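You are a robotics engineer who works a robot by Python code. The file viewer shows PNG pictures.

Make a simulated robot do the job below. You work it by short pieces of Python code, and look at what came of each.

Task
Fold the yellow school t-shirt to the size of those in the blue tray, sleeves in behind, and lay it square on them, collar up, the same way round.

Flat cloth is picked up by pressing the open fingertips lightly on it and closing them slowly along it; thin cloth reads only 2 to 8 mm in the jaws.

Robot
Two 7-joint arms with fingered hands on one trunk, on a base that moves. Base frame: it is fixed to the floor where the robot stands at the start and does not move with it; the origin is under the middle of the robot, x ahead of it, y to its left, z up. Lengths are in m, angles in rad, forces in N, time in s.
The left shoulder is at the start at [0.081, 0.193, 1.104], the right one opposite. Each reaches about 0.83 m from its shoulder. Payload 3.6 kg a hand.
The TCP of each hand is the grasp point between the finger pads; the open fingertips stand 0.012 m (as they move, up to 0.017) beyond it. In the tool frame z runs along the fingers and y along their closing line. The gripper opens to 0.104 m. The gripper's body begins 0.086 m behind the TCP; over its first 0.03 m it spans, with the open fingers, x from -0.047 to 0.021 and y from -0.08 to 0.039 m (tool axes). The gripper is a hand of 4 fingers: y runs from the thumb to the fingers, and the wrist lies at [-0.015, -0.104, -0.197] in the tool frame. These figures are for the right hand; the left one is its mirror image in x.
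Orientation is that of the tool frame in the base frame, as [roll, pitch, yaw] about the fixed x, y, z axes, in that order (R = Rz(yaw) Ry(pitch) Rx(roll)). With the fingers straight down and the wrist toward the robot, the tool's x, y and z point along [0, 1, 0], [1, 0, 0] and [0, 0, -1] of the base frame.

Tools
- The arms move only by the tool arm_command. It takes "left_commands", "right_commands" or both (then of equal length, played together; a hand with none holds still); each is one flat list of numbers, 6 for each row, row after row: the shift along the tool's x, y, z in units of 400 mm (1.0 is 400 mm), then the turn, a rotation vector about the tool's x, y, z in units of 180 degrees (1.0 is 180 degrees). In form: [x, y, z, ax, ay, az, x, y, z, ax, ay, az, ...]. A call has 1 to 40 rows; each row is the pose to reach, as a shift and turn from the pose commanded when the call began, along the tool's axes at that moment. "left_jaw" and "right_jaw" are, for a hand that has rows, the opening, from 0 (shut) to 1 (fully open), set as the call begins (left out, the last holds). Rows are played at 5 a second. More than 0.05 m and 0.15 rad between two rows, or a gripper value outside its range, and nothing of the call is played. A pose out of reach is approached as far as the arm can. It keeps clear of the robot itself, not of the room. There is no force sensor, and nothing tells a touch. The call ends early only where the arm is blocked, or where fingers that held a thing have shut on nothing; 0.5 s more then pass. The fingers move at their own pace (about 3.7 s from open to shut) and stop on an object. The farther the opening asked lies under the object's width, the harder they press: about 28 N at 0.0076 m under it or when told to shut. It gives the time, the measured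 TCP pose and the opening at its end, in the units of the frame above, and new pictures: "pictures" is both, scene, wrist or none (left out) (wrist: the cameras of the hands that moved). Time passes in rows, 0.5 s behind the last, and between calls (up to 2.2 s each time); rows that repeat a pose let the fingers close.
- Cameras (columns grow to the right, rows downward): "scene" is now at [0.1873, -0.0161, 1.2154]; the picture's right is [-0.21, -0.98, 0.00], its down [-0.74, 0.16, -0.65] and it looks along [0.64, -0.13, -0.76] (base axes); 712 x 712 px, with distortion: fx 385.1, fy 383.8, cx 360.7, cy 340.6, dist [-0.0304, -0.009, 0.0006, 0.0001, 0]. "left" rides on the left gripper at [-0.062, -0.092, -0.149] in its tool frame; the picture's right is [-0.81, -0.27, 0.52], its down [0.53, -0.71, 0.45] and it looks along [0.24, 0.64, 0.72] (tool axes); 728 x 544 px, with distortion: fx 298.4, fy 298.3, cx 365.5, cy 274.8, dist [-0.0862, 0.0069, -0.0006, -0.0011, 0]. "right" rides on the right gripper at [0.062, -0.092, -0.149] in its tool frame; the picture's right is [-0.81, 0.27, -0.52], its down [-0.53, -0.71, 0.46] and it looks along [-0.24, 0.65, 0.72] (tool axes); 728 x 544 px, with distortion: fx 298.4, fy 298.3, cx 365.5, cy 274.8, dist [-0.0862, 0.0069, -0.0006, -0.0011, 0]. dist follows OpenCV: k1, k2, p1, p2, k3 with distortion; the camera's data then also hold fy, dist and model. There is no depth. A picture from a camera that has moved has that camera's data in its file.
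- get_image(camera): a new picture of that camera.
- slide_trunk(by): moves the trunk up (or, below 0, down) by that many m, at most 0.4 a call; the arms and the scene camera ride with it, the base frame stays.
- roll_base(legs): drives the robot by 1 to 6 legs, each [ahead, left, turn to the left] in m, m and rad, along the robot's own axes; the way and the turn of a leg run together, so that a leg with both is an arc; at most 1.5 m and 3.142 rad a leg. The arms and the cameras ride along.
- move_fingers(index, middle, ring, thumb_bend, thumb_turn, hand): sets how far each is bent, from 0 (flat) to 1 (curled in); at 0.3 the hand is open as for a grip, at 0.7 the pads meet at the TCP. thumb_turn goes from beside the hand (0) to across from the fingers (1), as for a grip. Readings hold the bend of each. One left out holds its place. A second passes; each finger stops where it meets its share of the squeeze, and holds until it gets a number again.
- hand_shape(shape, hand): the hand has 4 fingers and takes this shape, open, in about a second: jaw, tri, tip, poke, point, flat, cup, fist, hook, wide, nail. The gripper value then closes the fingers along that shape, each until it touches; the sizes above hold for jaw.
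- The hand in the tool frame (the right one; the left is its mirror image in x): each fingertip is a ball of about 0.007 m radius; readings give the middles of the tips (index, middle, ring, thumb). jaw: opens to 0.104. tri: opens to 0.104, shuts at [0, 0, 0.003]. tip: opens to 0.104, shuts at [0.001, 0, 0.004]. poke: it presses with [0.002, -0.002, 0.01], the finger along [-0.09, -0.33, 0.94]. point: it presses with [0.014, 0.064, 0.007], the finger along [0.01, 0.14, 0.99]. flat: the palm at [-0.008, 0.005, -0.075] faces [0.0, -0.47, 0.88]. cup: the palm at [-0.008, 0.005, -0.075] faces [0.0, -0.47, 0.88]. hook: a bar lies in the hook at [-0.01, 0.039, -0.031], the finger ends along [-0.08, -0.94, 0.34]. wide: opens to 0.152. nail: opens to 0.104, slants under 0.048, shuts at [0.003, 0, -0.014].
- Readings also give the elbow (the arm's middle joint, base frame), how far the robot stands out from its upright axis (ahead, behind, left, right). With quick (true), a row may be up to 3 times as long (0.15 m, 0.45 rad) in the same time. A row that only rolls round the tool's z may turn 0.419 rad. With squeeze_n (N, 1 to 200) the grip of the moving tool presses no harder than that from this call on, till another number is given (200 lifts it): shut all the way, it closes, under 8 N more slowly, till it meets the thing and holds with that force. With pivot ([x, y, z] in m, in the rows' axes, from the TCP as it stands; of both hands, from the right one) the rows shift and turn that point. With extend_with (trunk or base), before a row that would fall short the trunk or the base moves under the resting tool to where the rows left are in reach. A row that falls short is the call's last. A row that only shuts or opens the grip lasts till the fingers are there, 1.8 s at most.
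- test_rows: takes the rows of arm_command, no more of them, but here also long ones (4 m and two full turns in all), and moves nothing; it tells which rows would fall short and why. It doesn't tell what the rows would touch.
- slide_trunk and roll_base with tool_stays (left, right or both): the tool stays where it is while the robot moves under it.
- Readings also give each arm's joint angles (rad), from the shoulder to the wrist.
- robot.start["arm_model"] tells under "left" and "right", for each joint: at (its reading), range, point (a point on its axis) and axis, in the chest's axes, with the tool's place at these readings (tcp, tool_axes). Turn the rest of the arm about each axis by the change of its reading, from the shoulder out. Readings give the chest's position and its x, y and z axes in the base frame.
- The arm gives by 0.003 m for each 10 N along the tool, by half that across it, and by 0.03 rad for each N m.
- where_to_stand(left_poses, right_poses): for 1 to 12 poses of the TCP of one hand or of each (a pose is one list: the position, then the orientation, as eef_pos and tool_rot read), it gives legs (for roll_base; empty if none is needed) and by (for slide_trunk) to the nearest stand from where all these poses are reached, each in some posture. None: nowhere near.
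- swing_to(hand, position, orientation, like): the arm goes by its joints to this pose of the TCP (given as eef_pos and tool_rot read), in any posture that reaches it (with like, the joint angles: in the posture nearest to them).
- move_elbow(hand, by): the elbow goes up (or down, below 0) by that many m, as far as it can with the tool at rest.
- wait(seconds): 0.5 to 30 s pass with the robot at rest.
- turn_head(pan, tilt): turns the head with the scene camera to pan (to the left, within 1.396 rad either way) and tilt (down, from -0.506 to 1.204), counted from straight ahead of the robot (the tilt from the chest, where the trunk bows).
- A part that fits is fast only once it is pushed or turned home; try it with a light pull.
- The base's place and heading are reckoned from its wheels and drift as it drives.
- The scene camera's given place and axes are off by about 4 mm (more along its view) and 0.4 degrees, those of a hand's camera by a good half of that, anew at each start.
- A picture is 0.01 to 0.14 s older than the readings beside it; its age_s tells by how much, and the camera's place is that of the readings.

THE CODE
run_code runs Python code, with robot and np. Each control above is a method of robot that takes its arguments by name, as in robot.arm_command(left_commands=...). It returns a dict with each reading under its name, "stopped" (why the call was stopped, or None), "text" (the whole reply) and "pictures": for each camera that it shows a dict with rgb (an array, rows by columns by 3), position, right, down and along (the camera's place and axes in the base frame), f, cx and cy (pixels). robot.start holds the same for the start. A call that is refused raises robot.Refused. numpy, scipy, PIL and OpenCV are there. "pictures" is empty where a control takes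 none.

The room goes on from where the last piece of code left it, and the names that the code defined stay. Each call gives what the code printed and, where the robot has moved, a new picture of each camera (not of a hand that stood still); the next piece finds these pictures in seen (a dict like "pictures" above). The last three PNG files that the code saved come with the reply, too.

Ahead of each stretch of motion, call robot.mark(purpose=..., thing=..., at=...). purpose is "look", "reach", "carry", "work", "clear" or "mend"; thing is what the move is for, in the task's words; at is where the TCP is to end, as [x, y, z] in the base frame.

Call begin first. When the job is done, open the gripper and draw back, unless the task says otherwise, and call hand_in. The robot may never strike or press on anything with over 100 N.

Request:
begin()

```text
The code runs in /workdir/runs/start0.
time: 0.0
left_eef_pos: [0.5624, 0.1475, 1.0916]
left_tool_rot: [3.14, -0.002, 1.573]
left_grip_width: 0.1036
left_shape: jaw
left_bend: [0.3, 0.3, 0.3, 0.3, 0.97]
left_fingertips: [[-0.0061, 0.0581, 0.0024], [0.0113, 0.0585, 0.0044], [0.0282, 0.0606, -0.0001], [0.0002, -0.0592, 0.0025]]
left_joint angles: [2.311, 0.738, -1.19, 1.792, 1.243, -1.691, 0.969]
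left_elbow: [0.324, 0.383, 1.157]
right_eef_pos: [0.4082, -0.2739, 1.0898]
right_tool_rot: [-3.136, 0.0, 1.571]
right_grip_width: 0.1036
right_shape: jaw
right_bend: [0.3, 0.3, 0.3, 0.3, 0.97]
right_fingertips: [[0.0058, 0.0586, 0.0032], [-0.0109, 0.0587, 0.0035], [-0.0271, 0.0586, -0.0006], [0.001, -0.0592, 0.0017]]
right_joint angles: [2.337, 1.361, -1.037, 2.278, -1.573, 1.705, -2.25]
right_elbow: [0.166, -0.493, 1.136]
trunk travel left (down, up): [-0.335, 0.201]
robot x, y, heading: [0.0018, 0.0022, 0.001]
stands out: [0.64, 0.28, 0.46, 0.56]
chest position: [0.0644, 0.0, 1.1143]
chest axes: [[0.8439, 0.0, -0.5365], [0.0, 1.0, 0.0], [0.5365, 0.0, 0.8439]]
head pan, tilt: [-0.208, 0.862]
at 0 s; pictures: scene, right, left
```

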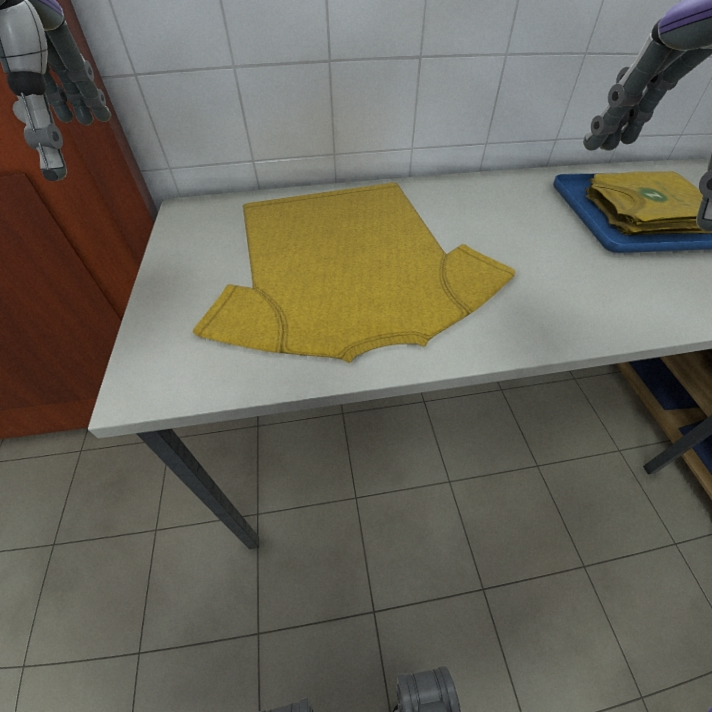

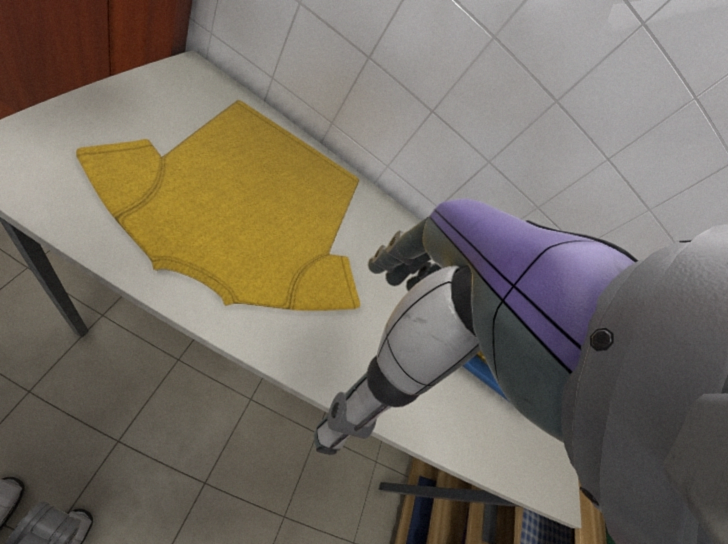

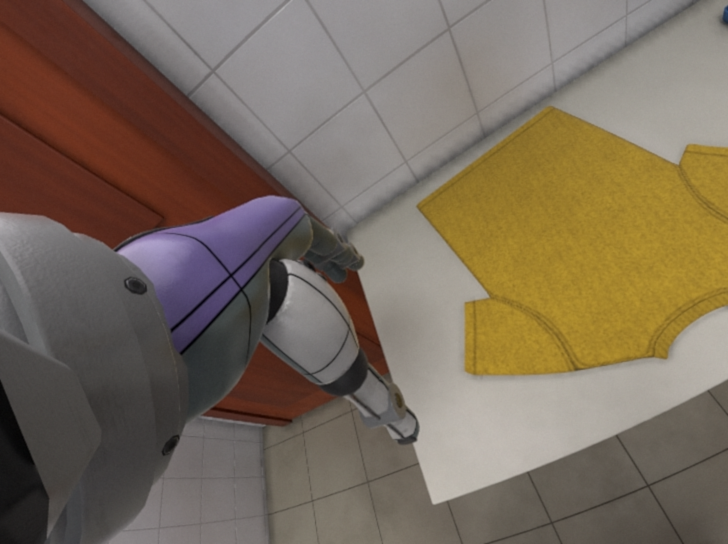

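```python
import numpy as np, cv2
from PIL import Image
S=robot.start
print(S.keys())
for k,v in S['pictures'].items():
    print(k,{a:(b if a!='rgb' else b.shape) for a,b in v.items()})
print(S['arm_model'])
import os; print(os.listdir('.'))
im=Image.fromarray(S['pictures']['scene']['rgb']); 
im.crop((520,140,712,290)).resize((1152,900),Image.LANCZOS).save('a.png')
im.crop((160,160,540,400)).resize((1330,840),Image.LANCZOS).save('b.png')
```

```text
dict_keys(['stopped', 'text', 'time', 'left_eef_pos', 'left_tool_rot', 'left_grip_width', 'left_shape', 'left_bend', 'left_fingertips', 'left_joint angles', 'left_elbow', 'right_eef_pos', 'right_tool_rot', 'right_grip_width', 'right_shape', 'right_bend', 'right_fingertips', 'right_joint angles', 'right_elbow', 'trunk travel left (down, up)', 'robot x, y, heading', 'stands out', 'chest position', 'chest axes', 'head pan, tilt', 'pictures', 'arm_model'])
scene {'position': array([ 0.1873, -0.0161,  1.2154]), 'right': array([-0.2057, -0.9786,  0.    ]), 'down': array([-0.7427,  0.1561, -0.6512]), 'along': array([ 0.6373, -0.1339, -0.7589]), 'f': 385.1, 'cx': 360.7, 'cy': 340.6, 'fy': 383.8, 'dist': array([-0.0304, -0.009 ,  0.0006,  0.0001,  0.    ]), 'model': 'radial', 'age_s': 0.107, 'rgb': (712, 712, 3)}
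right {'position': array([ 0.3172, -0.2124,  1.2393]), 'right': array([ 0.2785, -0.8105,  0.5153]), 'down': array([-0.7152, -0.5331, -0.452 ]), 'along': array([ 0.6411, -0.2427, -0.7282]), 'f': 298.4, 'cx': 365.5, 'cy': 274.8, 'fy': 298.3, 'dist': array([-0.0862,  0.0069, -0.0006, -0.0011,  0.    ]), 'model': 'radial', 'age_s': 0.115, 'rgb': (544, 728, 3)}
left {'position': array([0.4707, 0.0846, 1.2402]), 'right': array([-0.2717, -0.8104, -0.5189]), 'down': array([-0.7153,  0.5309, -0.4545]), 'along': array([ 0.6439,  0.2477, -0.724 ]), 'f': 298.4, 'cx': 365.5, 'cy': 274.8, 'fy': 298.3, 'dist': array([-0.0862,  0.0069, -0.0006, -0.0011,  0.    ]), 'model': 'radial', 'age_s': 0.128, 'rgb': (544, 728, 3)}
{'left': {'at': [2.31064, 0.73897, -1.19084, 1.79263, 1.24233, -1.6914, 0.96831], 'range': [[-1.15192, 2.96706], [-0.40143, 2.56563], [-2.56563, 2.56563], [0.03491, 2.51327], [-2.86234, 2.86234], [-2.00713, 2.00713], [-3.00197, 3.00197]], 'point': [[0.02, 0.1246, 0.0], [0.02, 0.1926, 0.0], [0.0711, 0.2556, 0.0466], [0.1965, 0.3827, 0.1758], [0.2214, 0.3221, 0.2468], [0.2384, 0.1619, 0.3582], [0.2899, 0.1621, 0.339]], 'axis': [[0.0, -1.0, 0.0], [-0.6741, 0.0, 0.7386], [-0.546, -0.6735, -0.4983], [0.8106, -0.2742, -0.5175], [-0.0866, 0.8178, -0.5689], [-0.2867, -0.5674, -0.7719], [-0.9368, -0.0028, 0.35]], 'slides': [False, False, False, False, False, False, False], 'tcp': [0.4325, 0.1475, 0.248], 'tool_axes': [[-0.0029, 1.0, 0.0002], [0.8433, 0.0024, 0.5375], [0.5375, 0.0017, -0.8433]]}, 'right': {'at': [2.33612, 1.36153, -1.03585, 2.27748, -1.57324, 1.70554, -2.24921], 'range': [[-1.15192, 2.96706], [-0.40143, 2.56563], [-2.56563, 2.56563], [0.03491, 2.51327], [-2.86234, 2.86234], [-2.00713, 2.00713], [-3.00197, 3.00197]], 'point': [[0.02, -0.1246, 0.0], [0.02, -0.1926,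 0.0], [0.034, -0.2842, 0.0135], [0.0741, -0.4926, 0.0726], [0.0911, -0.4399, 0.1518], [0.1098, -0.2889, 0.2751], [0.1612, -0.2889, 0.2556]], 'axis': [[0.0, -1.0, 0.0], [0.6928, 0.0, -0.7211], [0.1498, -0.9782, 0.1439], [-0.9556, -0.1059, 0.2749], [0.0957, 0.771, 0.6296], [-0.2764, 0.6282, -0.7273], [0.9347, -0.0002, -0.3554]], 'slides': [False, False, False, False, False, False, False], 'tcp': [0.3033, -0.2739, 0.1638], 'tool_axes': [[0.0005, 1.0, 0.0008], [0.8463, -0.0008, 0.5327], [0.5327, 0.0004, -0.8463]]}}
['now.json', '.link', '.new', '.mark', '.shown', 'printed.txt', 'pics']
at 0 s; pictures: a.png, b.png
```

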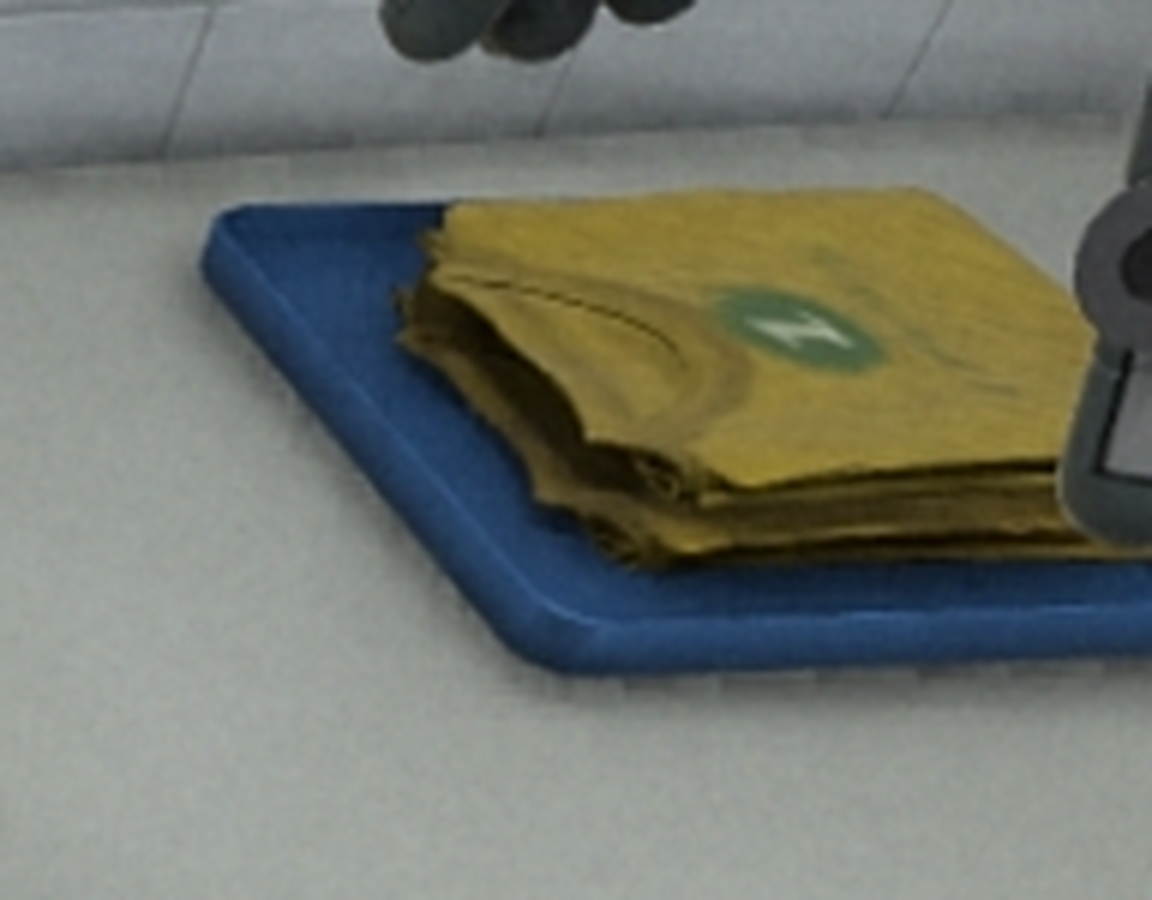

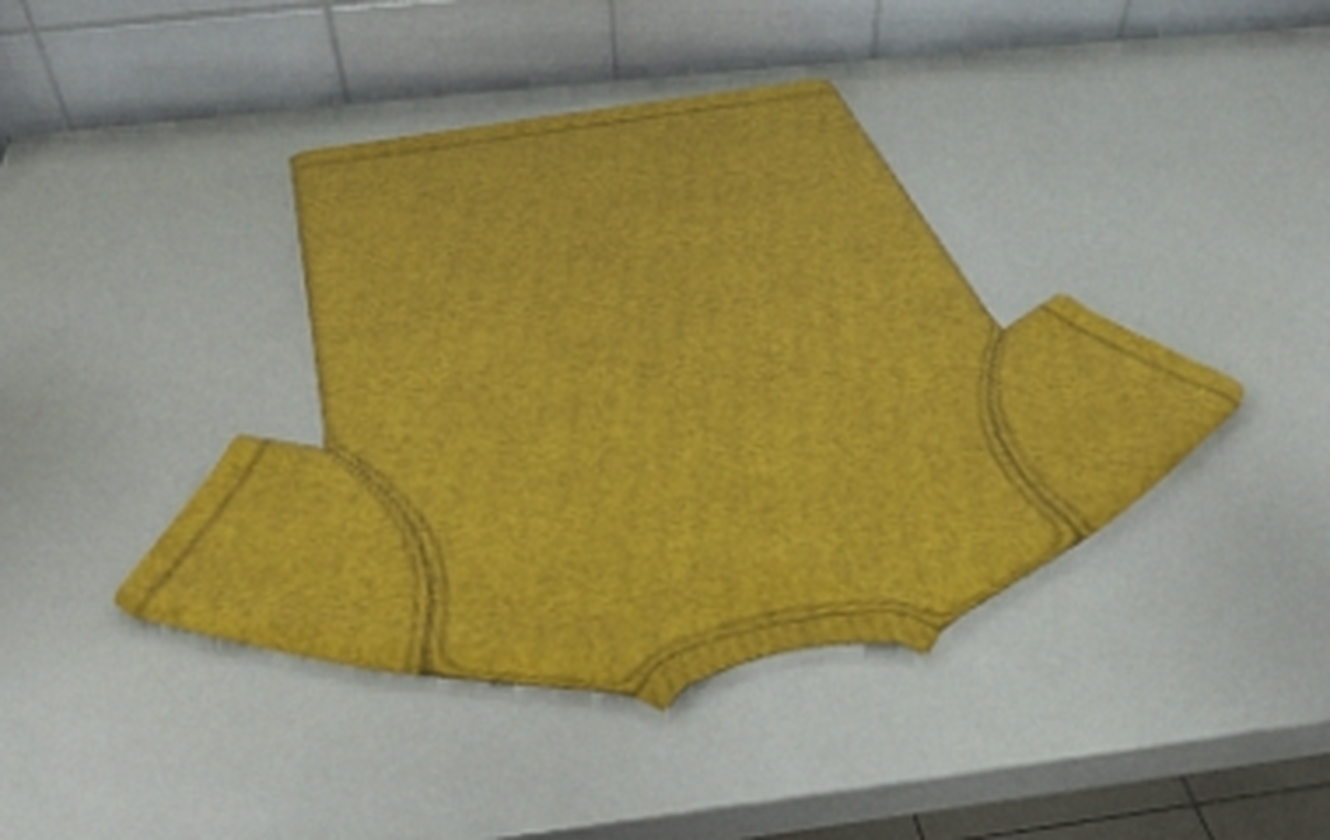

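```python
from scipy.spatial.transform import Rotation as Rot
from PIL import ImageDraw
np.set_printoptions(precision=4,suppress=True,linewidth=160)
def K(c): return np.array([[c['f'],0,c['cx']],[0,c.get('fy',c['f']),c['cy']],[0,0,1.]])
def Rc(c):
    M=np.array([c['right'],c['down'],c['along']],float)
    u,s,vt=np.linalg.svd(M); return u@vt
def ray(c,uv):
    p=cv2.undistortPointsIter(np.array([[uv]],float),K(c),np.array(c['dist'],float),None,None,(3,50,1e-9))[0,0]
    d=Rc(c).T@np.array([p[0],p[1],1]); return np.array(c['position'],float),d/np.linalg.norm(d)
def onz(c,uv,z):
    o,d=ray(c,uv); return o+d*(z-o[2])/d[2]
def proj(c,P):
    P=np.atleast_2d(np.array(P,float)); X=(P-c['position'])@Rc(c).T
    x=X[:,0]/X[:,2]; y=X[:,1]/X[:,2]; r2=x*x+y*y
    k1,k2,p1,p2,k3=c['dist']; f=1+k1*r2+k2*r2*r2+k3*r2**3
    xd=x*f+2*p1*x*y+p2*(r2+2*x*x); yd=y*f+p1*(r2+2*y*y)+2*p2*x*y
    uv=np.stack([c['f']*xd+c['cx'],c.get('fy',c['f'])*yd+c['cy']],1)
    uv[(X[:,2]<=0.01)|(r2>3.5)]=-1e4
    return uv
def tri(obs):
    A=np.zeros((3,3));b=np.zeros(3);rs=[]
    for c,uv in obs:
        o,d=ray(c,uv);M=np.eye(3)-np.outer(d,d);A+=M;b+=M@o;rs.append((o,M))
    p=np.linalg.solve(A,b); return p,[round(float(np.linalg.norm(M@(p-o))),4) for o,M in rs]
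def ortho(c,z,xr,yr,res=0.001,grid=0.05):
    xs=np.arange(xr[1],xr[0],-res); ys=np.arange(yr[1],yr[0],-res)
    X,Y=np.meshgrid(xs,ys,indexing='ij')
    uv=proj(c,np.stack([X.ravel(),Y.ravel(),np.full(X.size,z)],1)).reshape(X.shape+(2,)).astype(np.float32)
    im=Image.fromarray(cv2.remap(c['rgb'],uv[...,0],uv[...,1],cv2.INTER_CUBIC))
    if grid:
        d=ImageDraw.Draw(im,'RGBA')
        for x in np.arange(np.ceil(xr[0]/grid)*grid,xr[1],grid):
            r=(xr[1]-x)/res; d.line([(0,r),(im.width,r)],fill=(255,0,0,60)); d.text((2,r),'%.2f'%x,fill=(255,0,0,255))
        for y in np.arange(np.ceil(yr[0]/grid)*grid,yr[1],grid):
            q=(yr[1]-y)/res; d.line([(q,0),(q,im.height)],fill=(255,0,0,60)); d.text((q+2,2),'%.2f'%y,fill=(255,0,0,255))
    return im
def zoom(c,box,s=4,name='a.png',grid=20):
    im=Image.fromarray(c['rgb']).crop(box); im=im.resize((im.width*s,im.height*s),Image.BICUBIC)
    if grid:
        d=ImageDraw.Draw(im,'RGBA')
        for u in range(-(-box[0]//grid)*grid,box[2],grid):
            q=(u-box[0]+.5)*s; d.line([(q,0),(q,8)],fill=(255,0,0,255)); d.text((q+2,8),str(u),fill=(255,0,0,255))
        for v in range(-(-box[1]//grid)*grid,box[3],grid):
            q=(v-box[1]+.5)*s; d.line([(0,q),(8,q)],fill=(255,0,0,255)); d.text((10,q-5),str(v),fill=(255,0,0,255))
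    if name: im.save(name)
    return im
P0=S['pictures']; sc,rc,lc=P0['scene'],P0['right'],P0['left']
pts={'hemL':[(sc,(243.5,204.5)),(rc,(239,99.5)),(lc,(417,207))],
'hemR':[(sc,(397,182.5)),(rc,(359,180)),(lc,(551,106))],
'pitL':[(sc,(253,287.5)),(rc,(162,156)),(lc,(491,297))],
'pitR':[(sc,(446,253.5)),(rc,(330,254)),(lc,(680,164))],
'cuffLlo':[(sc,(227.5,284)),(rc,(149,139)),(lc,(465,301))],
'cuffLhi':[(sc,(192.5,331.5)),(rc,(77,151)),(lc,(466,374))],
'cuffRlo':[(sc,(463,243.5)),(rc,(348,256)),(lc,(687,145))],
'cuffRhi':[(sc,(515.5,271.5)),(rc,(360,307))],
'neckL':[(sc,(349.5,362.5)),(rc,(155,269)),(lc,(667,358))],
'neckR':[(sc,(425.5,346)),(rc,(226,304))],
'tabNL':[(sc,(88,429)),(lc,(434,503))],
'tabFL':[(sc,(162,201)),(rc,(187,52))]}
for k,o in pts.items(): print(k,*tri(o))
```

```text
hemL [0.9344 0.0728 0.8058] [0.0041, 0.0032, 0.0029]
hemR [ 0.9593 -0.2546  0.8038] [0.006, 0.0056, 0.0036]
pitL [0.6779 0.0585 0.8033] [0.0017, 0.0044, 0.0033]
pitR [ 0.703  -0.2772  0.8001] [0.0018, 0.0038, 0.0026]
cuffLlo [0.6924 0.0963 0.8057] [0.0011, 0.0047, 0.0042]
cuffLhi [0.5958 0.1454 0.8035] [0.0033, 0.0051, 0.0019]
cuffRlo [ 0.7226 -0.3127  0.8017] [0.0054, 0.0041, 0.0032]
cuffRhi [ 0.6207 -0.3674  0.8121] [0.0001, 0.0001]
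neckL [ 0.5012 -0.067   0.799 ] [0.0005, 0.0035, 0.0034]
neckR [ 0.5029 -0.1741  0.8061] [0.0001, 0.0001]
tabNL [0.468  0.2613 0.7974] [0.0022, 0.0022]
tabFL [0.9441 0.2209 0.8257] [0.0047, 0.0047]
at 0 s; pictures: none, as the robot has not moved
```

```python
robot.mark(purpose="look",thing="the shirts in the blue tray",at=list(S['right_eef_pos']))
r=robot.turn_head(pan=-0.62,tilt=0.70)
s1=r['pictures']['scene']
print(r['text'])
ortho(sc,0.80,(0.4,1.05),(-0.95,0.35)).save('a.png')
ortho(s1,0.80,(0.4,1.05),(-1.15,0.15)).save('b.png')
```

```text
time: 1.3
left_eef_pos: [0.5624, 0.1475, 1.0916]
left_tool_rot: [3.14, -0.002, 1.573]
left_grip_width: 0.1036
left_shape: jaw
left_bend: [0.3, 0.3, 0.3, 0.3, 0.97]
left_fingertips: [[-0.0061, 0.0581, 0.0024], [0.0113, 0.0585, 0.0044], [0.0282, 0.0606, -0.0001], [0.0002, -0.0592, 0.0025]]
left_joint angles: [2.311, 0.738, -1.19, 1.792, 1.243, -1.691, 0.969]
left_elbow: [0.325, 0.383, 1.157]
right_eef_pos: [0.4082, -0.2739, 1.0898]
right_tool_rot: [-3.136, 0.0, 1.571]
right_grip_width: 0.1036
right_shape: jaw
right_bend: [0.3, 0.3, 0.3, 0.3, 0.97]
right_fingertips: [[0.0058, 0.0586, 0.0032], [-0.0109, 0.0587, 0.0035], [-0.0271, 0.0586, -0.0006], [0.001, -0.0592, 0.0017]]
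right_joint angles: [2.337, 1.361, -1.037, 2.278, -1.573, 1.705, -2.25]
right_elbow: [0.166, -0.493, 1.136]
trunk travel left (down, up): [-0.335, 0.201]
robot x, y, heading: [0.0018, 0.0022, 0.001]
stands out: [0.64, 0.28, 0.46, 0.56]
chest position: [0.0644, 0.0, 1.1143]
chest axes: [[0.8439, 0.0, -0.5365], [0.0, 1.0, 0.0], [0.5365, 0.0, 0.8439]]
head pan, tilt: [-0.62, 0.7]
at 1 s; pictures: scene, a.png, b.png
```

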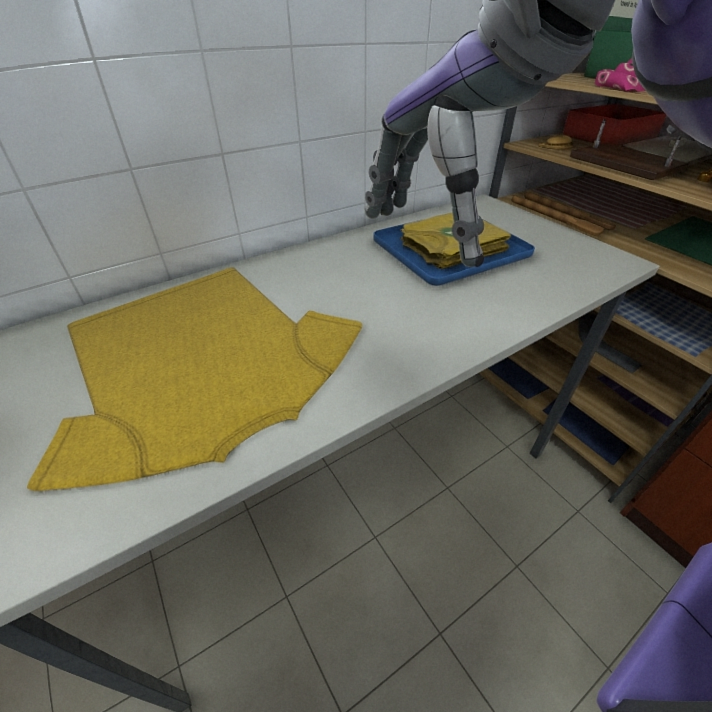

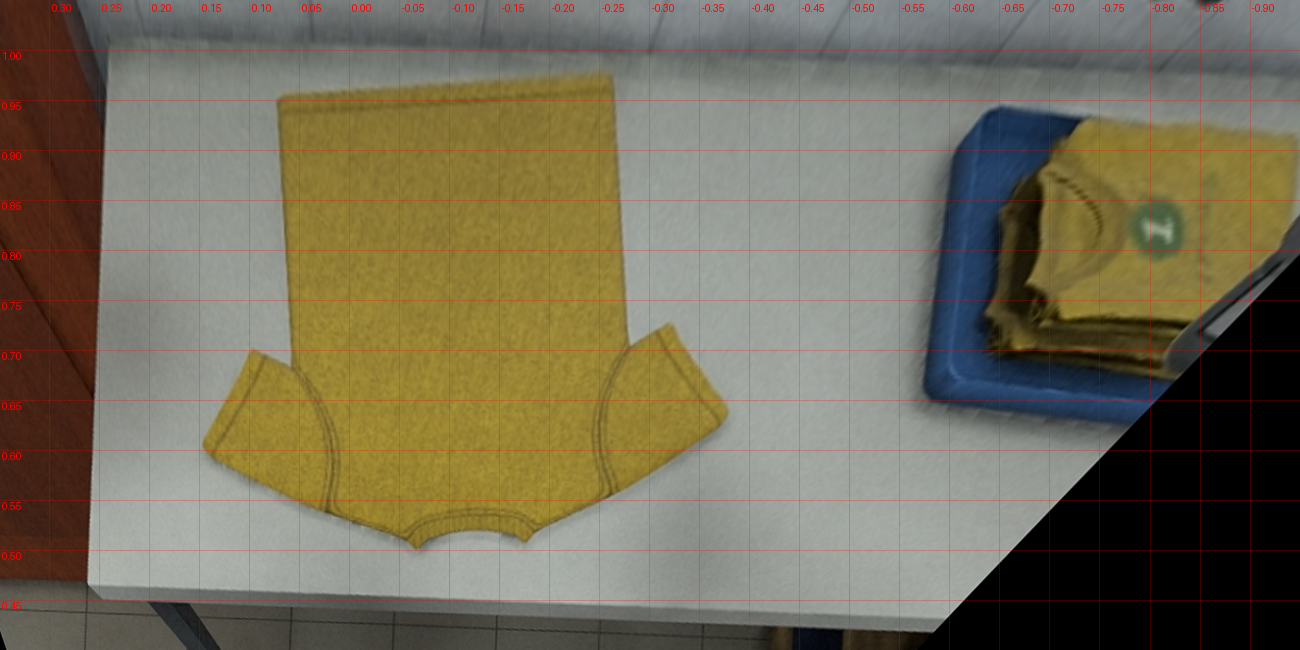

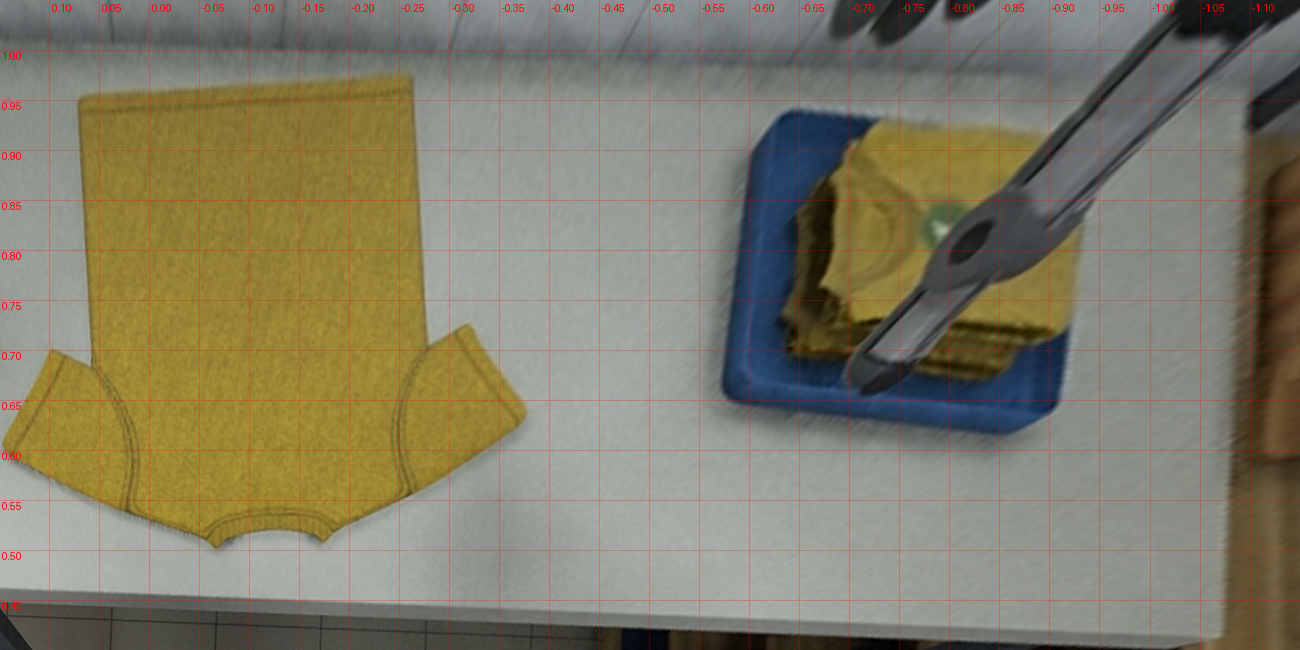

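```python
robot.mark(purpose="look",thing="room between the robot and the table",at=list(S['right_eef_pos']))
r=robot.turn_head(pan=0.0,tilt=1.15)
s2=r['pictures']['scene']
print({a:b for a,b in s2.items() if a!='rgb'})
zoom(s1,(360,190,550,300),6,'a.png')
zoom(lc,(440,230,728,400),4,'b.png')
```

```text
{'position': array([0.1707, 0.0001, 1.1953]), 'right': array([ 0.0013, -1.    ,  0.    ]), 'down': array([-0.9124, -0.0012, -0.4093]), 'along': array([ 0.4093,  0.0005, -0.9124]), 'f': 385.1, 'cx': 360.7, 'cy': 340.6, 'fy': 383.8, 'dist': array([-0.0304, -0.009 ,  0.0006,  0.0001,  0.    ]), 'model': 'radial', 'age_s': 0.116}
at 3 s; pictures: scene, a.png, b.png
```

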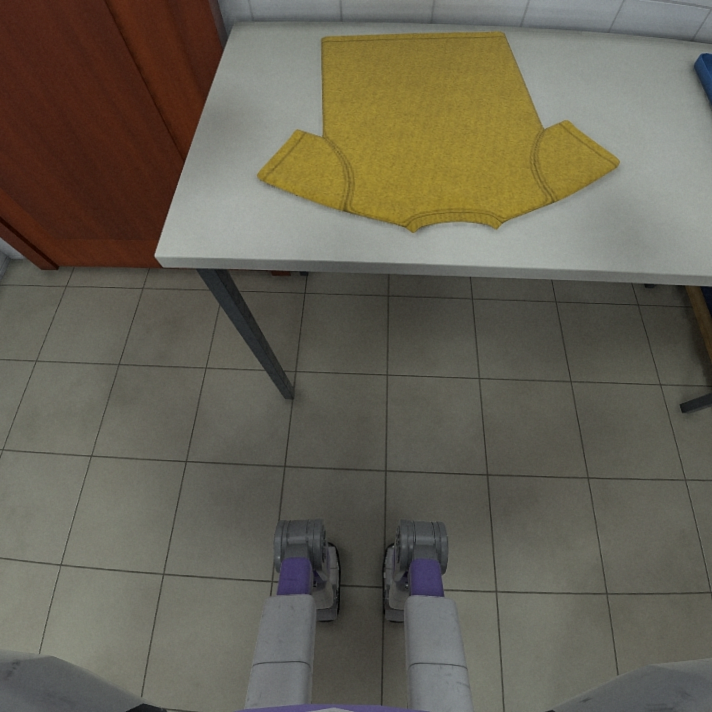

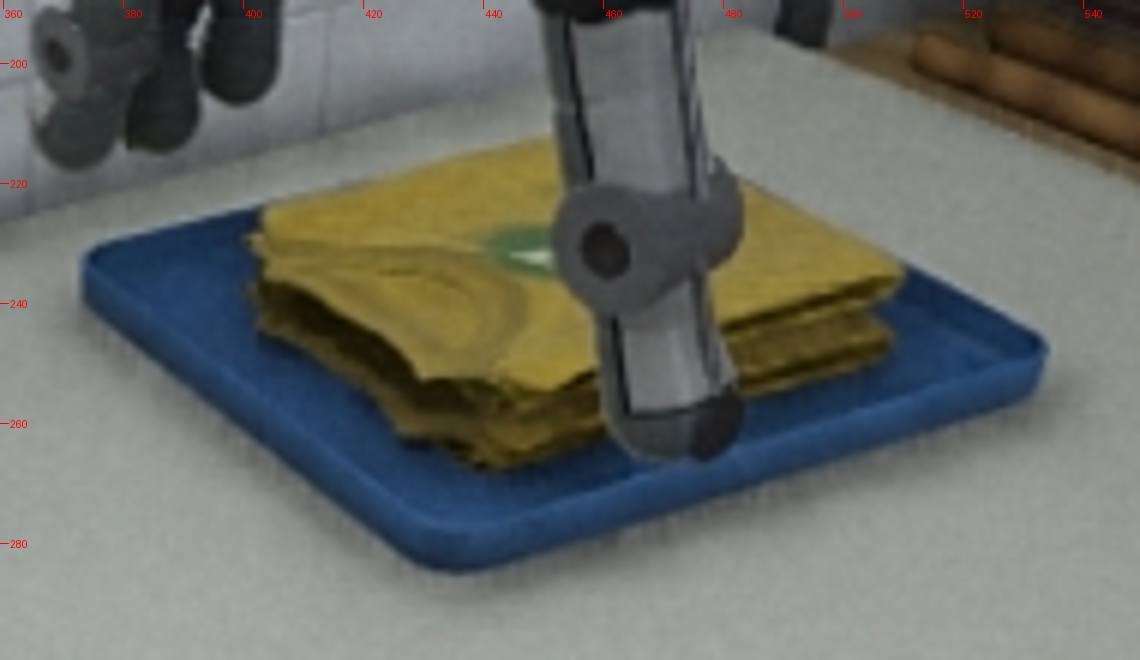

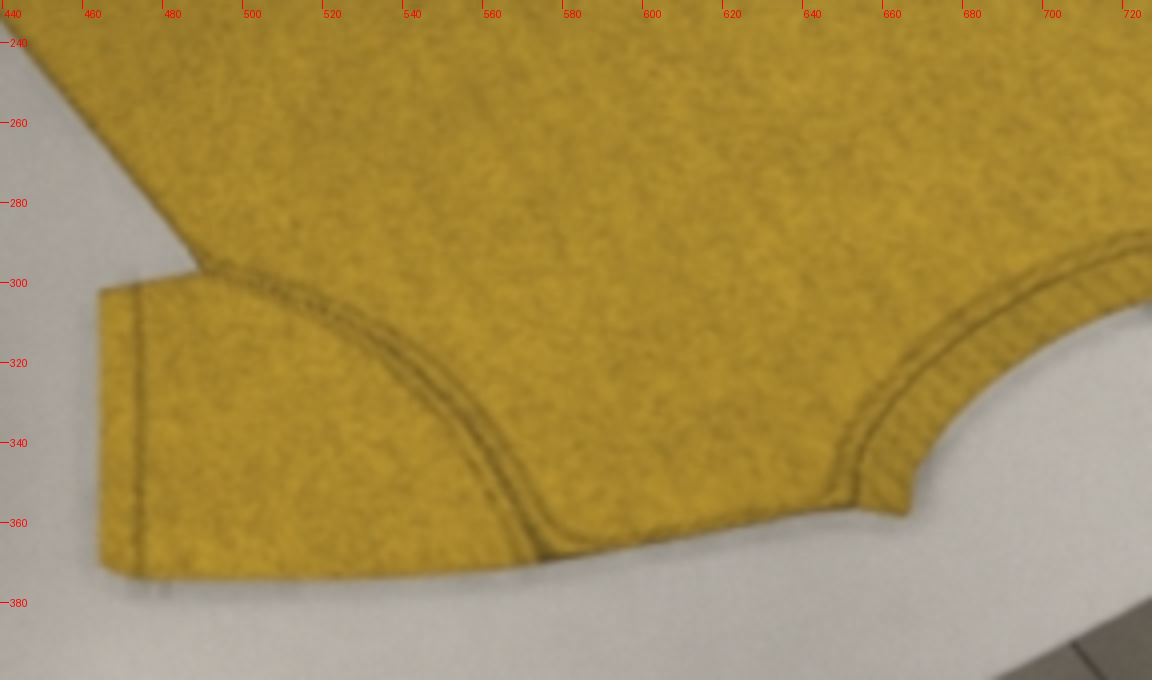

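```python
from scipy.optimize import least_squares
AM=S['arm_model']; last=r
def fk(h,q,cp,ca,allp=False):
    m=AM[h]; R=np.eye(3); t=np.zeros(3); Ps=[]
    for i in range(7):
        p=np.array(m['point'][i]); a=np.array(m['axis'][i]); a/=np.linalg.norm(a)
        Ps.append(R@p+t)
        Ri=Rot.from_rotvec(a*(q[i]-m['at'][i])).as_matrix()
        t=R@(p-Ri@p)+t; R=R@Ri
    C=np.array(ca).T
    pos=C@(R@np.array(m['tcp'])+t)+cp; Rt=C@R@np.array(m['tool_axes']).T
    if allp: return pos,Rt,[C@p+cp for p in Ps]
    return pos,Rt
for h in('left','right'):
    p,Rt,Ps=fk(h,last[h+'_joint angles'],np.array(last['chest position']),last['chest axes'],True); print(p,Rot.from_matrix(Rt).as_euler('xyz')); print(np.array(Ps))
def Rdown(yaw=0,lean=(0,0,0)):
    # yaw 0: fingers down, wrist toward -x ; lean: base-frame rotvec applied afterwards
    R0=np.array([[0,1,0],[1,0,0],[0,0,-1.]]).T
    return Rot.from_rotvec(lean).as_matrix()@Rot.from_euler('z',yaw).as_matrix()@R0
def ik(h,p,R,q0,cp,ca,w=0.01):
    rg=np.array(AM[h]['range']); q0=np.clip(q0,rg[:,0]+.031,rg[:,1]-.031)
    def f(q):
        a,B=fk(h,q,cp,ca); return np.r_[(a-p)*10,Rot.from_matrix(B@R.T).as_rotvec()*2,w*(q-q0)]
    s=least_squares(f,q0,bounds=(rg[:,0]+.03,rg[:,1]-.03),max_nfev=60)
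    e=f(s.x); return s.x,np.linalg.norm(e[:3])/10,np.linalg.norm(e[3:6])/2
ca=last['chest axes']
for bx in (0.2,0.27):
  cp=np.array(last['chest position'])+[bx,-0.11,0]
  for h,ps in (('left',[(0.92,0.05,0.81),(0.92,-0.02,0.88),(0.93,-0.07,0.82),(0.64,-0.33,0.81),(0.62,-0.05,0.83)]),):
    for yaw in (0.5,0,-0.5,-1.0,-1.57):
        out=[]
        for p in ps:
            q,e1,e2=ik(h,np.array(p),Rdown(yaw),np.array(last[h+'_joint angles']),cp,ca); out.append('%.3f/%.2f q4=%.2f q6=%.2f'%(e1,e2,q[3],q[5]))
        print(bx,yaw,out)
```

```text
[0.5625 0.1469 1.092 ] [ 3.14   -0.0001  1.5727]
[[0.0813 0.1246 1.1036]
 [0.0813 0.1926 1.1036]
 [0.1495 0.2555 1.1155]
 [0.3247 0.3825 1.1574]
 [0.3837 0.3219 1.204 ]
 [0.4577 0.1617 1.2891]
 [0.4909 0.1618 1.2453]]
[ 0.4082 -0.2736  1.0897] [-3.1371  0.0003  1.5718]
[[ 0.0813 -0.1246  1.1036]
 [ 0.0813 -0.1926  1.1036]
 [ 0.1004 -0.2842  1.1075]
 [ 0.166  -0.4925  1.1359]
 [ 0.2228 -0.4398  1.1936]
 [ 0.3047 -0.2886  1.2875]
 [ 0.3376 -0.2886  1.2434]]
0.2 0.5 ['0.000/0.00 q4=1.02 q6=-1.25', '0.000/0.00 q4=0.97 q6=-1.39', '0.000/0.00 q4=0.64 q6=-1.24', '0.009/0.05 q4=1.31 q6=-1.91', '0.000/0.00 q4=2.28 q6=-1.98']
0.2 0 ['0.000/0.00 q4=1.09 q6=-0.99', '0.000/0.00 q4=1.10 q6=-1.15', '0.000/0.00 q4=0.88 q6=-1.03', '0.000/0.00 q4=1.49 q6=-1.67', '0.000/0.00 q4=2.40 q6=-1.72']
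0.2 -0.5 ['0.000/0.00 q4=0.92 q6=-0.91', '0.000/0.00 q4=0.99 q6=-1.03', '0.000/0.00 q4=0.77 q6=-0.90', '0.000/0.00 q4=1.63 q6=-1.38', '0.000/0.00 q4=2.39 q6=-1.29']
0.2 -1.0 ['0.002/0.01 q4=0.21 q6=-1.15', '0.000/0.00 q4=0.51 q6=-1.20', '0.005/0.03 q4=0.20 q6=-1.04', '0.000/0.00 q4=1.62 q6=-1.07', '0.000/0.00 q4=2.27 q6=-0.96']
0.2 -1.57 ['0.028/0.15 q4=0.20 q6=-1.33', '0.023/0.13 q4=0.20 q6=-1.38', '0.031/0.17 q4=0.19 q6=-1.20', '0.000/0.00 q4=1.42 q6=-1.02', '0.000/0.00 q4=2.05 q6=-1.09']
0.27 0.5 ['0.000/0.00 q4=1.47 q6=-1.43', '0.000/0.00 q4=1.43 q6=-1.59', '0.000/0.00 q4=1.24 q6=-1.50', '0.012/0.08 q4=1.53 q6=-1.98', '0.000/0.00 q4=2.48 q6=-1.98']
0.27 0 ['0.000/0.00 q4=1.52 q6=-1.10', '0.000/0.00 q4=1.53 q6=-1.29', '0.000/0.00 q4=1.37 q6=-1.21', '0.000/0.00 q4=1.66 q6=-1.83', '0.019/0.09 q4=2.48 q6=-1.98']
0.27 -0.5 ['0.000/0.00 q4=1.41 q6=-0.90', '0.000/0.00 q4=1.46 q6=-1.07', '0.000/0.00 q4=1.32 q6=-0.96', '0.000/0.00 q4=1.81 q6=-1.53', '0.023/0.10 q4=2.48 q6=-1.52']
0.27 -1.0 ['0.000/0.00 q4=1.13 q6=-1.10', '0.000/0.00 q4=1.22 q6=-1.16', '0.000/0.00 q4=1.08 q6=-1.04', '0.000/0.00 q4=1.83 q6=-1.20', '0.005/0.02 q4=2.48 q6=-1.04']
0.27 -1.57 ['0.000/0.00 q4=0.50 q6=-1.50', '0.000/0.00 q4=0.69 q6=-1.52', '0.000/0.00 q4=0.32 q6=-1.41', '0.000/0.00 q4=1.69 q6=-1.00', '0.000/0.00 q4=2.32 q6=-0.99']
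at 3 s; pictures: none, as the robot has not moved
```

```python
robot.mark(purpose="reach",thing="the yellow t-shirt",at=[0.79,0.04,1.09])
r=robot.turn_head(pan=-0.95,tilt=0.7)
r=robot.roll_base(legs=[[0.225,-0.112,0.0]])
s3=r['pictures']['scene']; print(r['text'])
r=robot.turn_head(pan=0.0,tilt=0.9); last=r
s4=r['pictures']['scene']
Image.fromarray(s3['rgb']).save('a.png')
ortho(s4,0.80,(0.4,1.05),(-0.6,0.35)).save('b.png')
```

```text
time: 6.5
left_eef_pos: [0.7885, 0.035, 1.0914]
left_tool_rot: [3.14, -0.002, 1.569]
left_grip_width: 0.1036
left_shape: jaw
left_bend: [0.3, 0.3, 0.3, 0.3, 0.97]
left_fingertips: [[-0.0061, 0.0581, 0.0024], [0.0113, 0.0585, 0.0044], [0.0282, 0.0606, -0.0001], [0.0002, -0.0592, 0.0025]]
left_joint angles: [2.311, 0.738, -1.19, 1.792, 1.243, -1.691, 0.969]
left_elbow: [0.5511, 0.271, 1.157]
right_eef_pos: [0.6325, -0.3857, 1.0896]
right_tool_rot: [-3.136, 0.0, 1.566]
right_grip_width: 0.1036
right_shape: jaw
right_bend: [0.3, 0.3, 0.3, 0.3, 0.97]
right_fingertips: [[0.0058, 0.0586, 0.0032], [-0.0109, 0.0587, 0.0035], [-0.0271, 0.0586, -0.0006], [0.001, -0.0592, 0.0017]]
right_joint angles: [2.337, 1.361, -1.037, 2.278, -1.573, 1.705, -2.25]
right_elbow: [0.389, -0.603, 1.136]
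trunk travel left (down, up): [-0.335, 0.201]
robot x, y, heading: [0.2231, -0.1129, -0.006]
stands out: [0.64, 0.28, 0.46, 0.56]
chest position: [0.2898, -0.1104, 1.1142]
chest axes: [[0.8437, -0.0034, -0.5368], [0.0042, 1.0, 0.0002], [0.5368, -0.0024, 0.8437]]
head pan, tilt: [-0.951, 0.698]
at 8 s; pictures: scene, right, left, a.png, b.png
```

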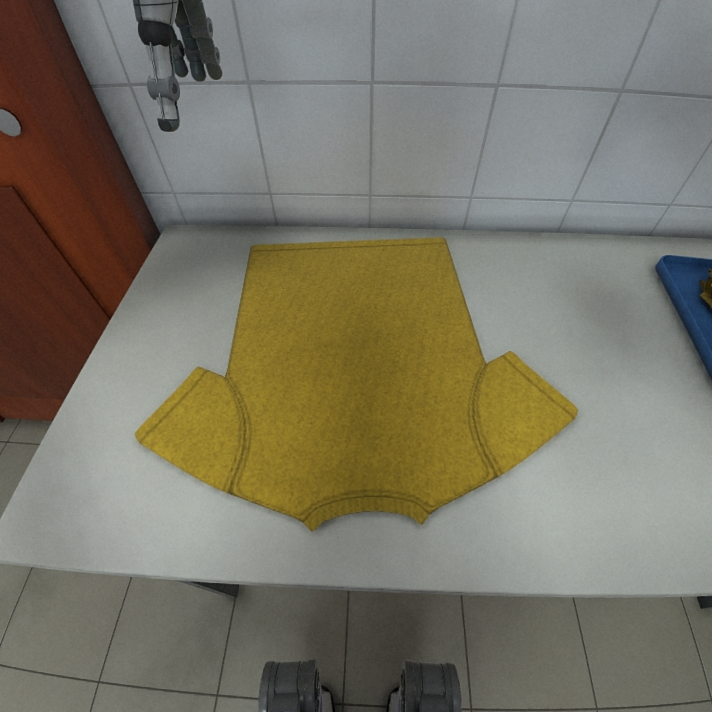

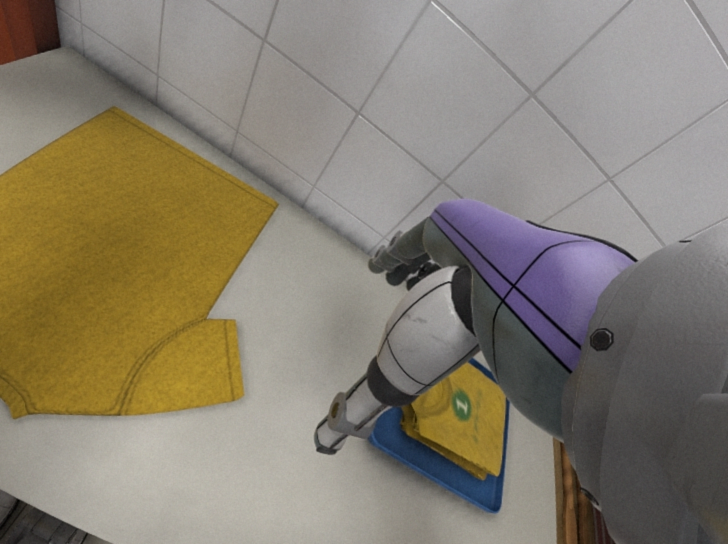

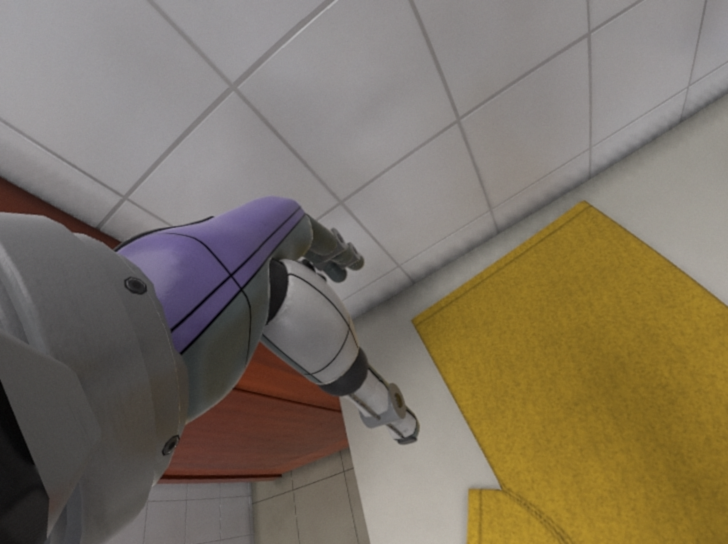

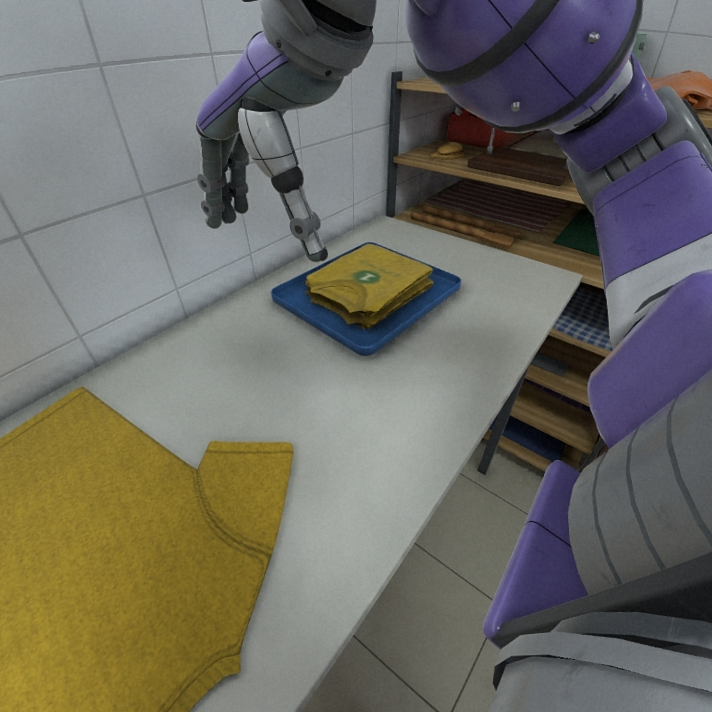

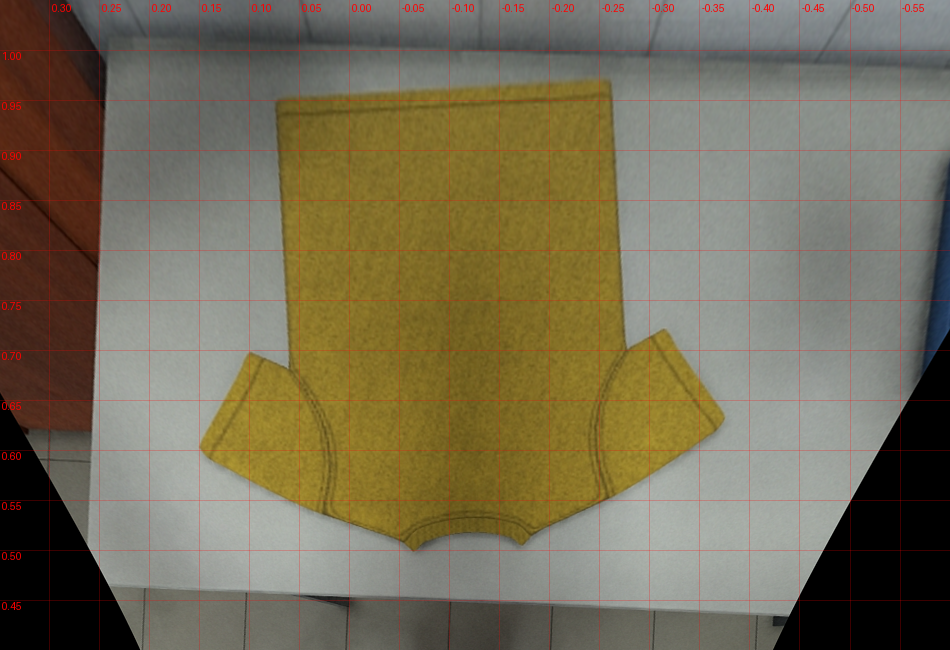

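```python
rc2=seen['right']; lc2=seen['left']
zoom(s3,(290,230,450,345),7,'a.png',10)
zoom(rc2,(385,350,525,500),7,'b.png',10)
```

```text
at 8 s; pictures: a.png, b.png
```

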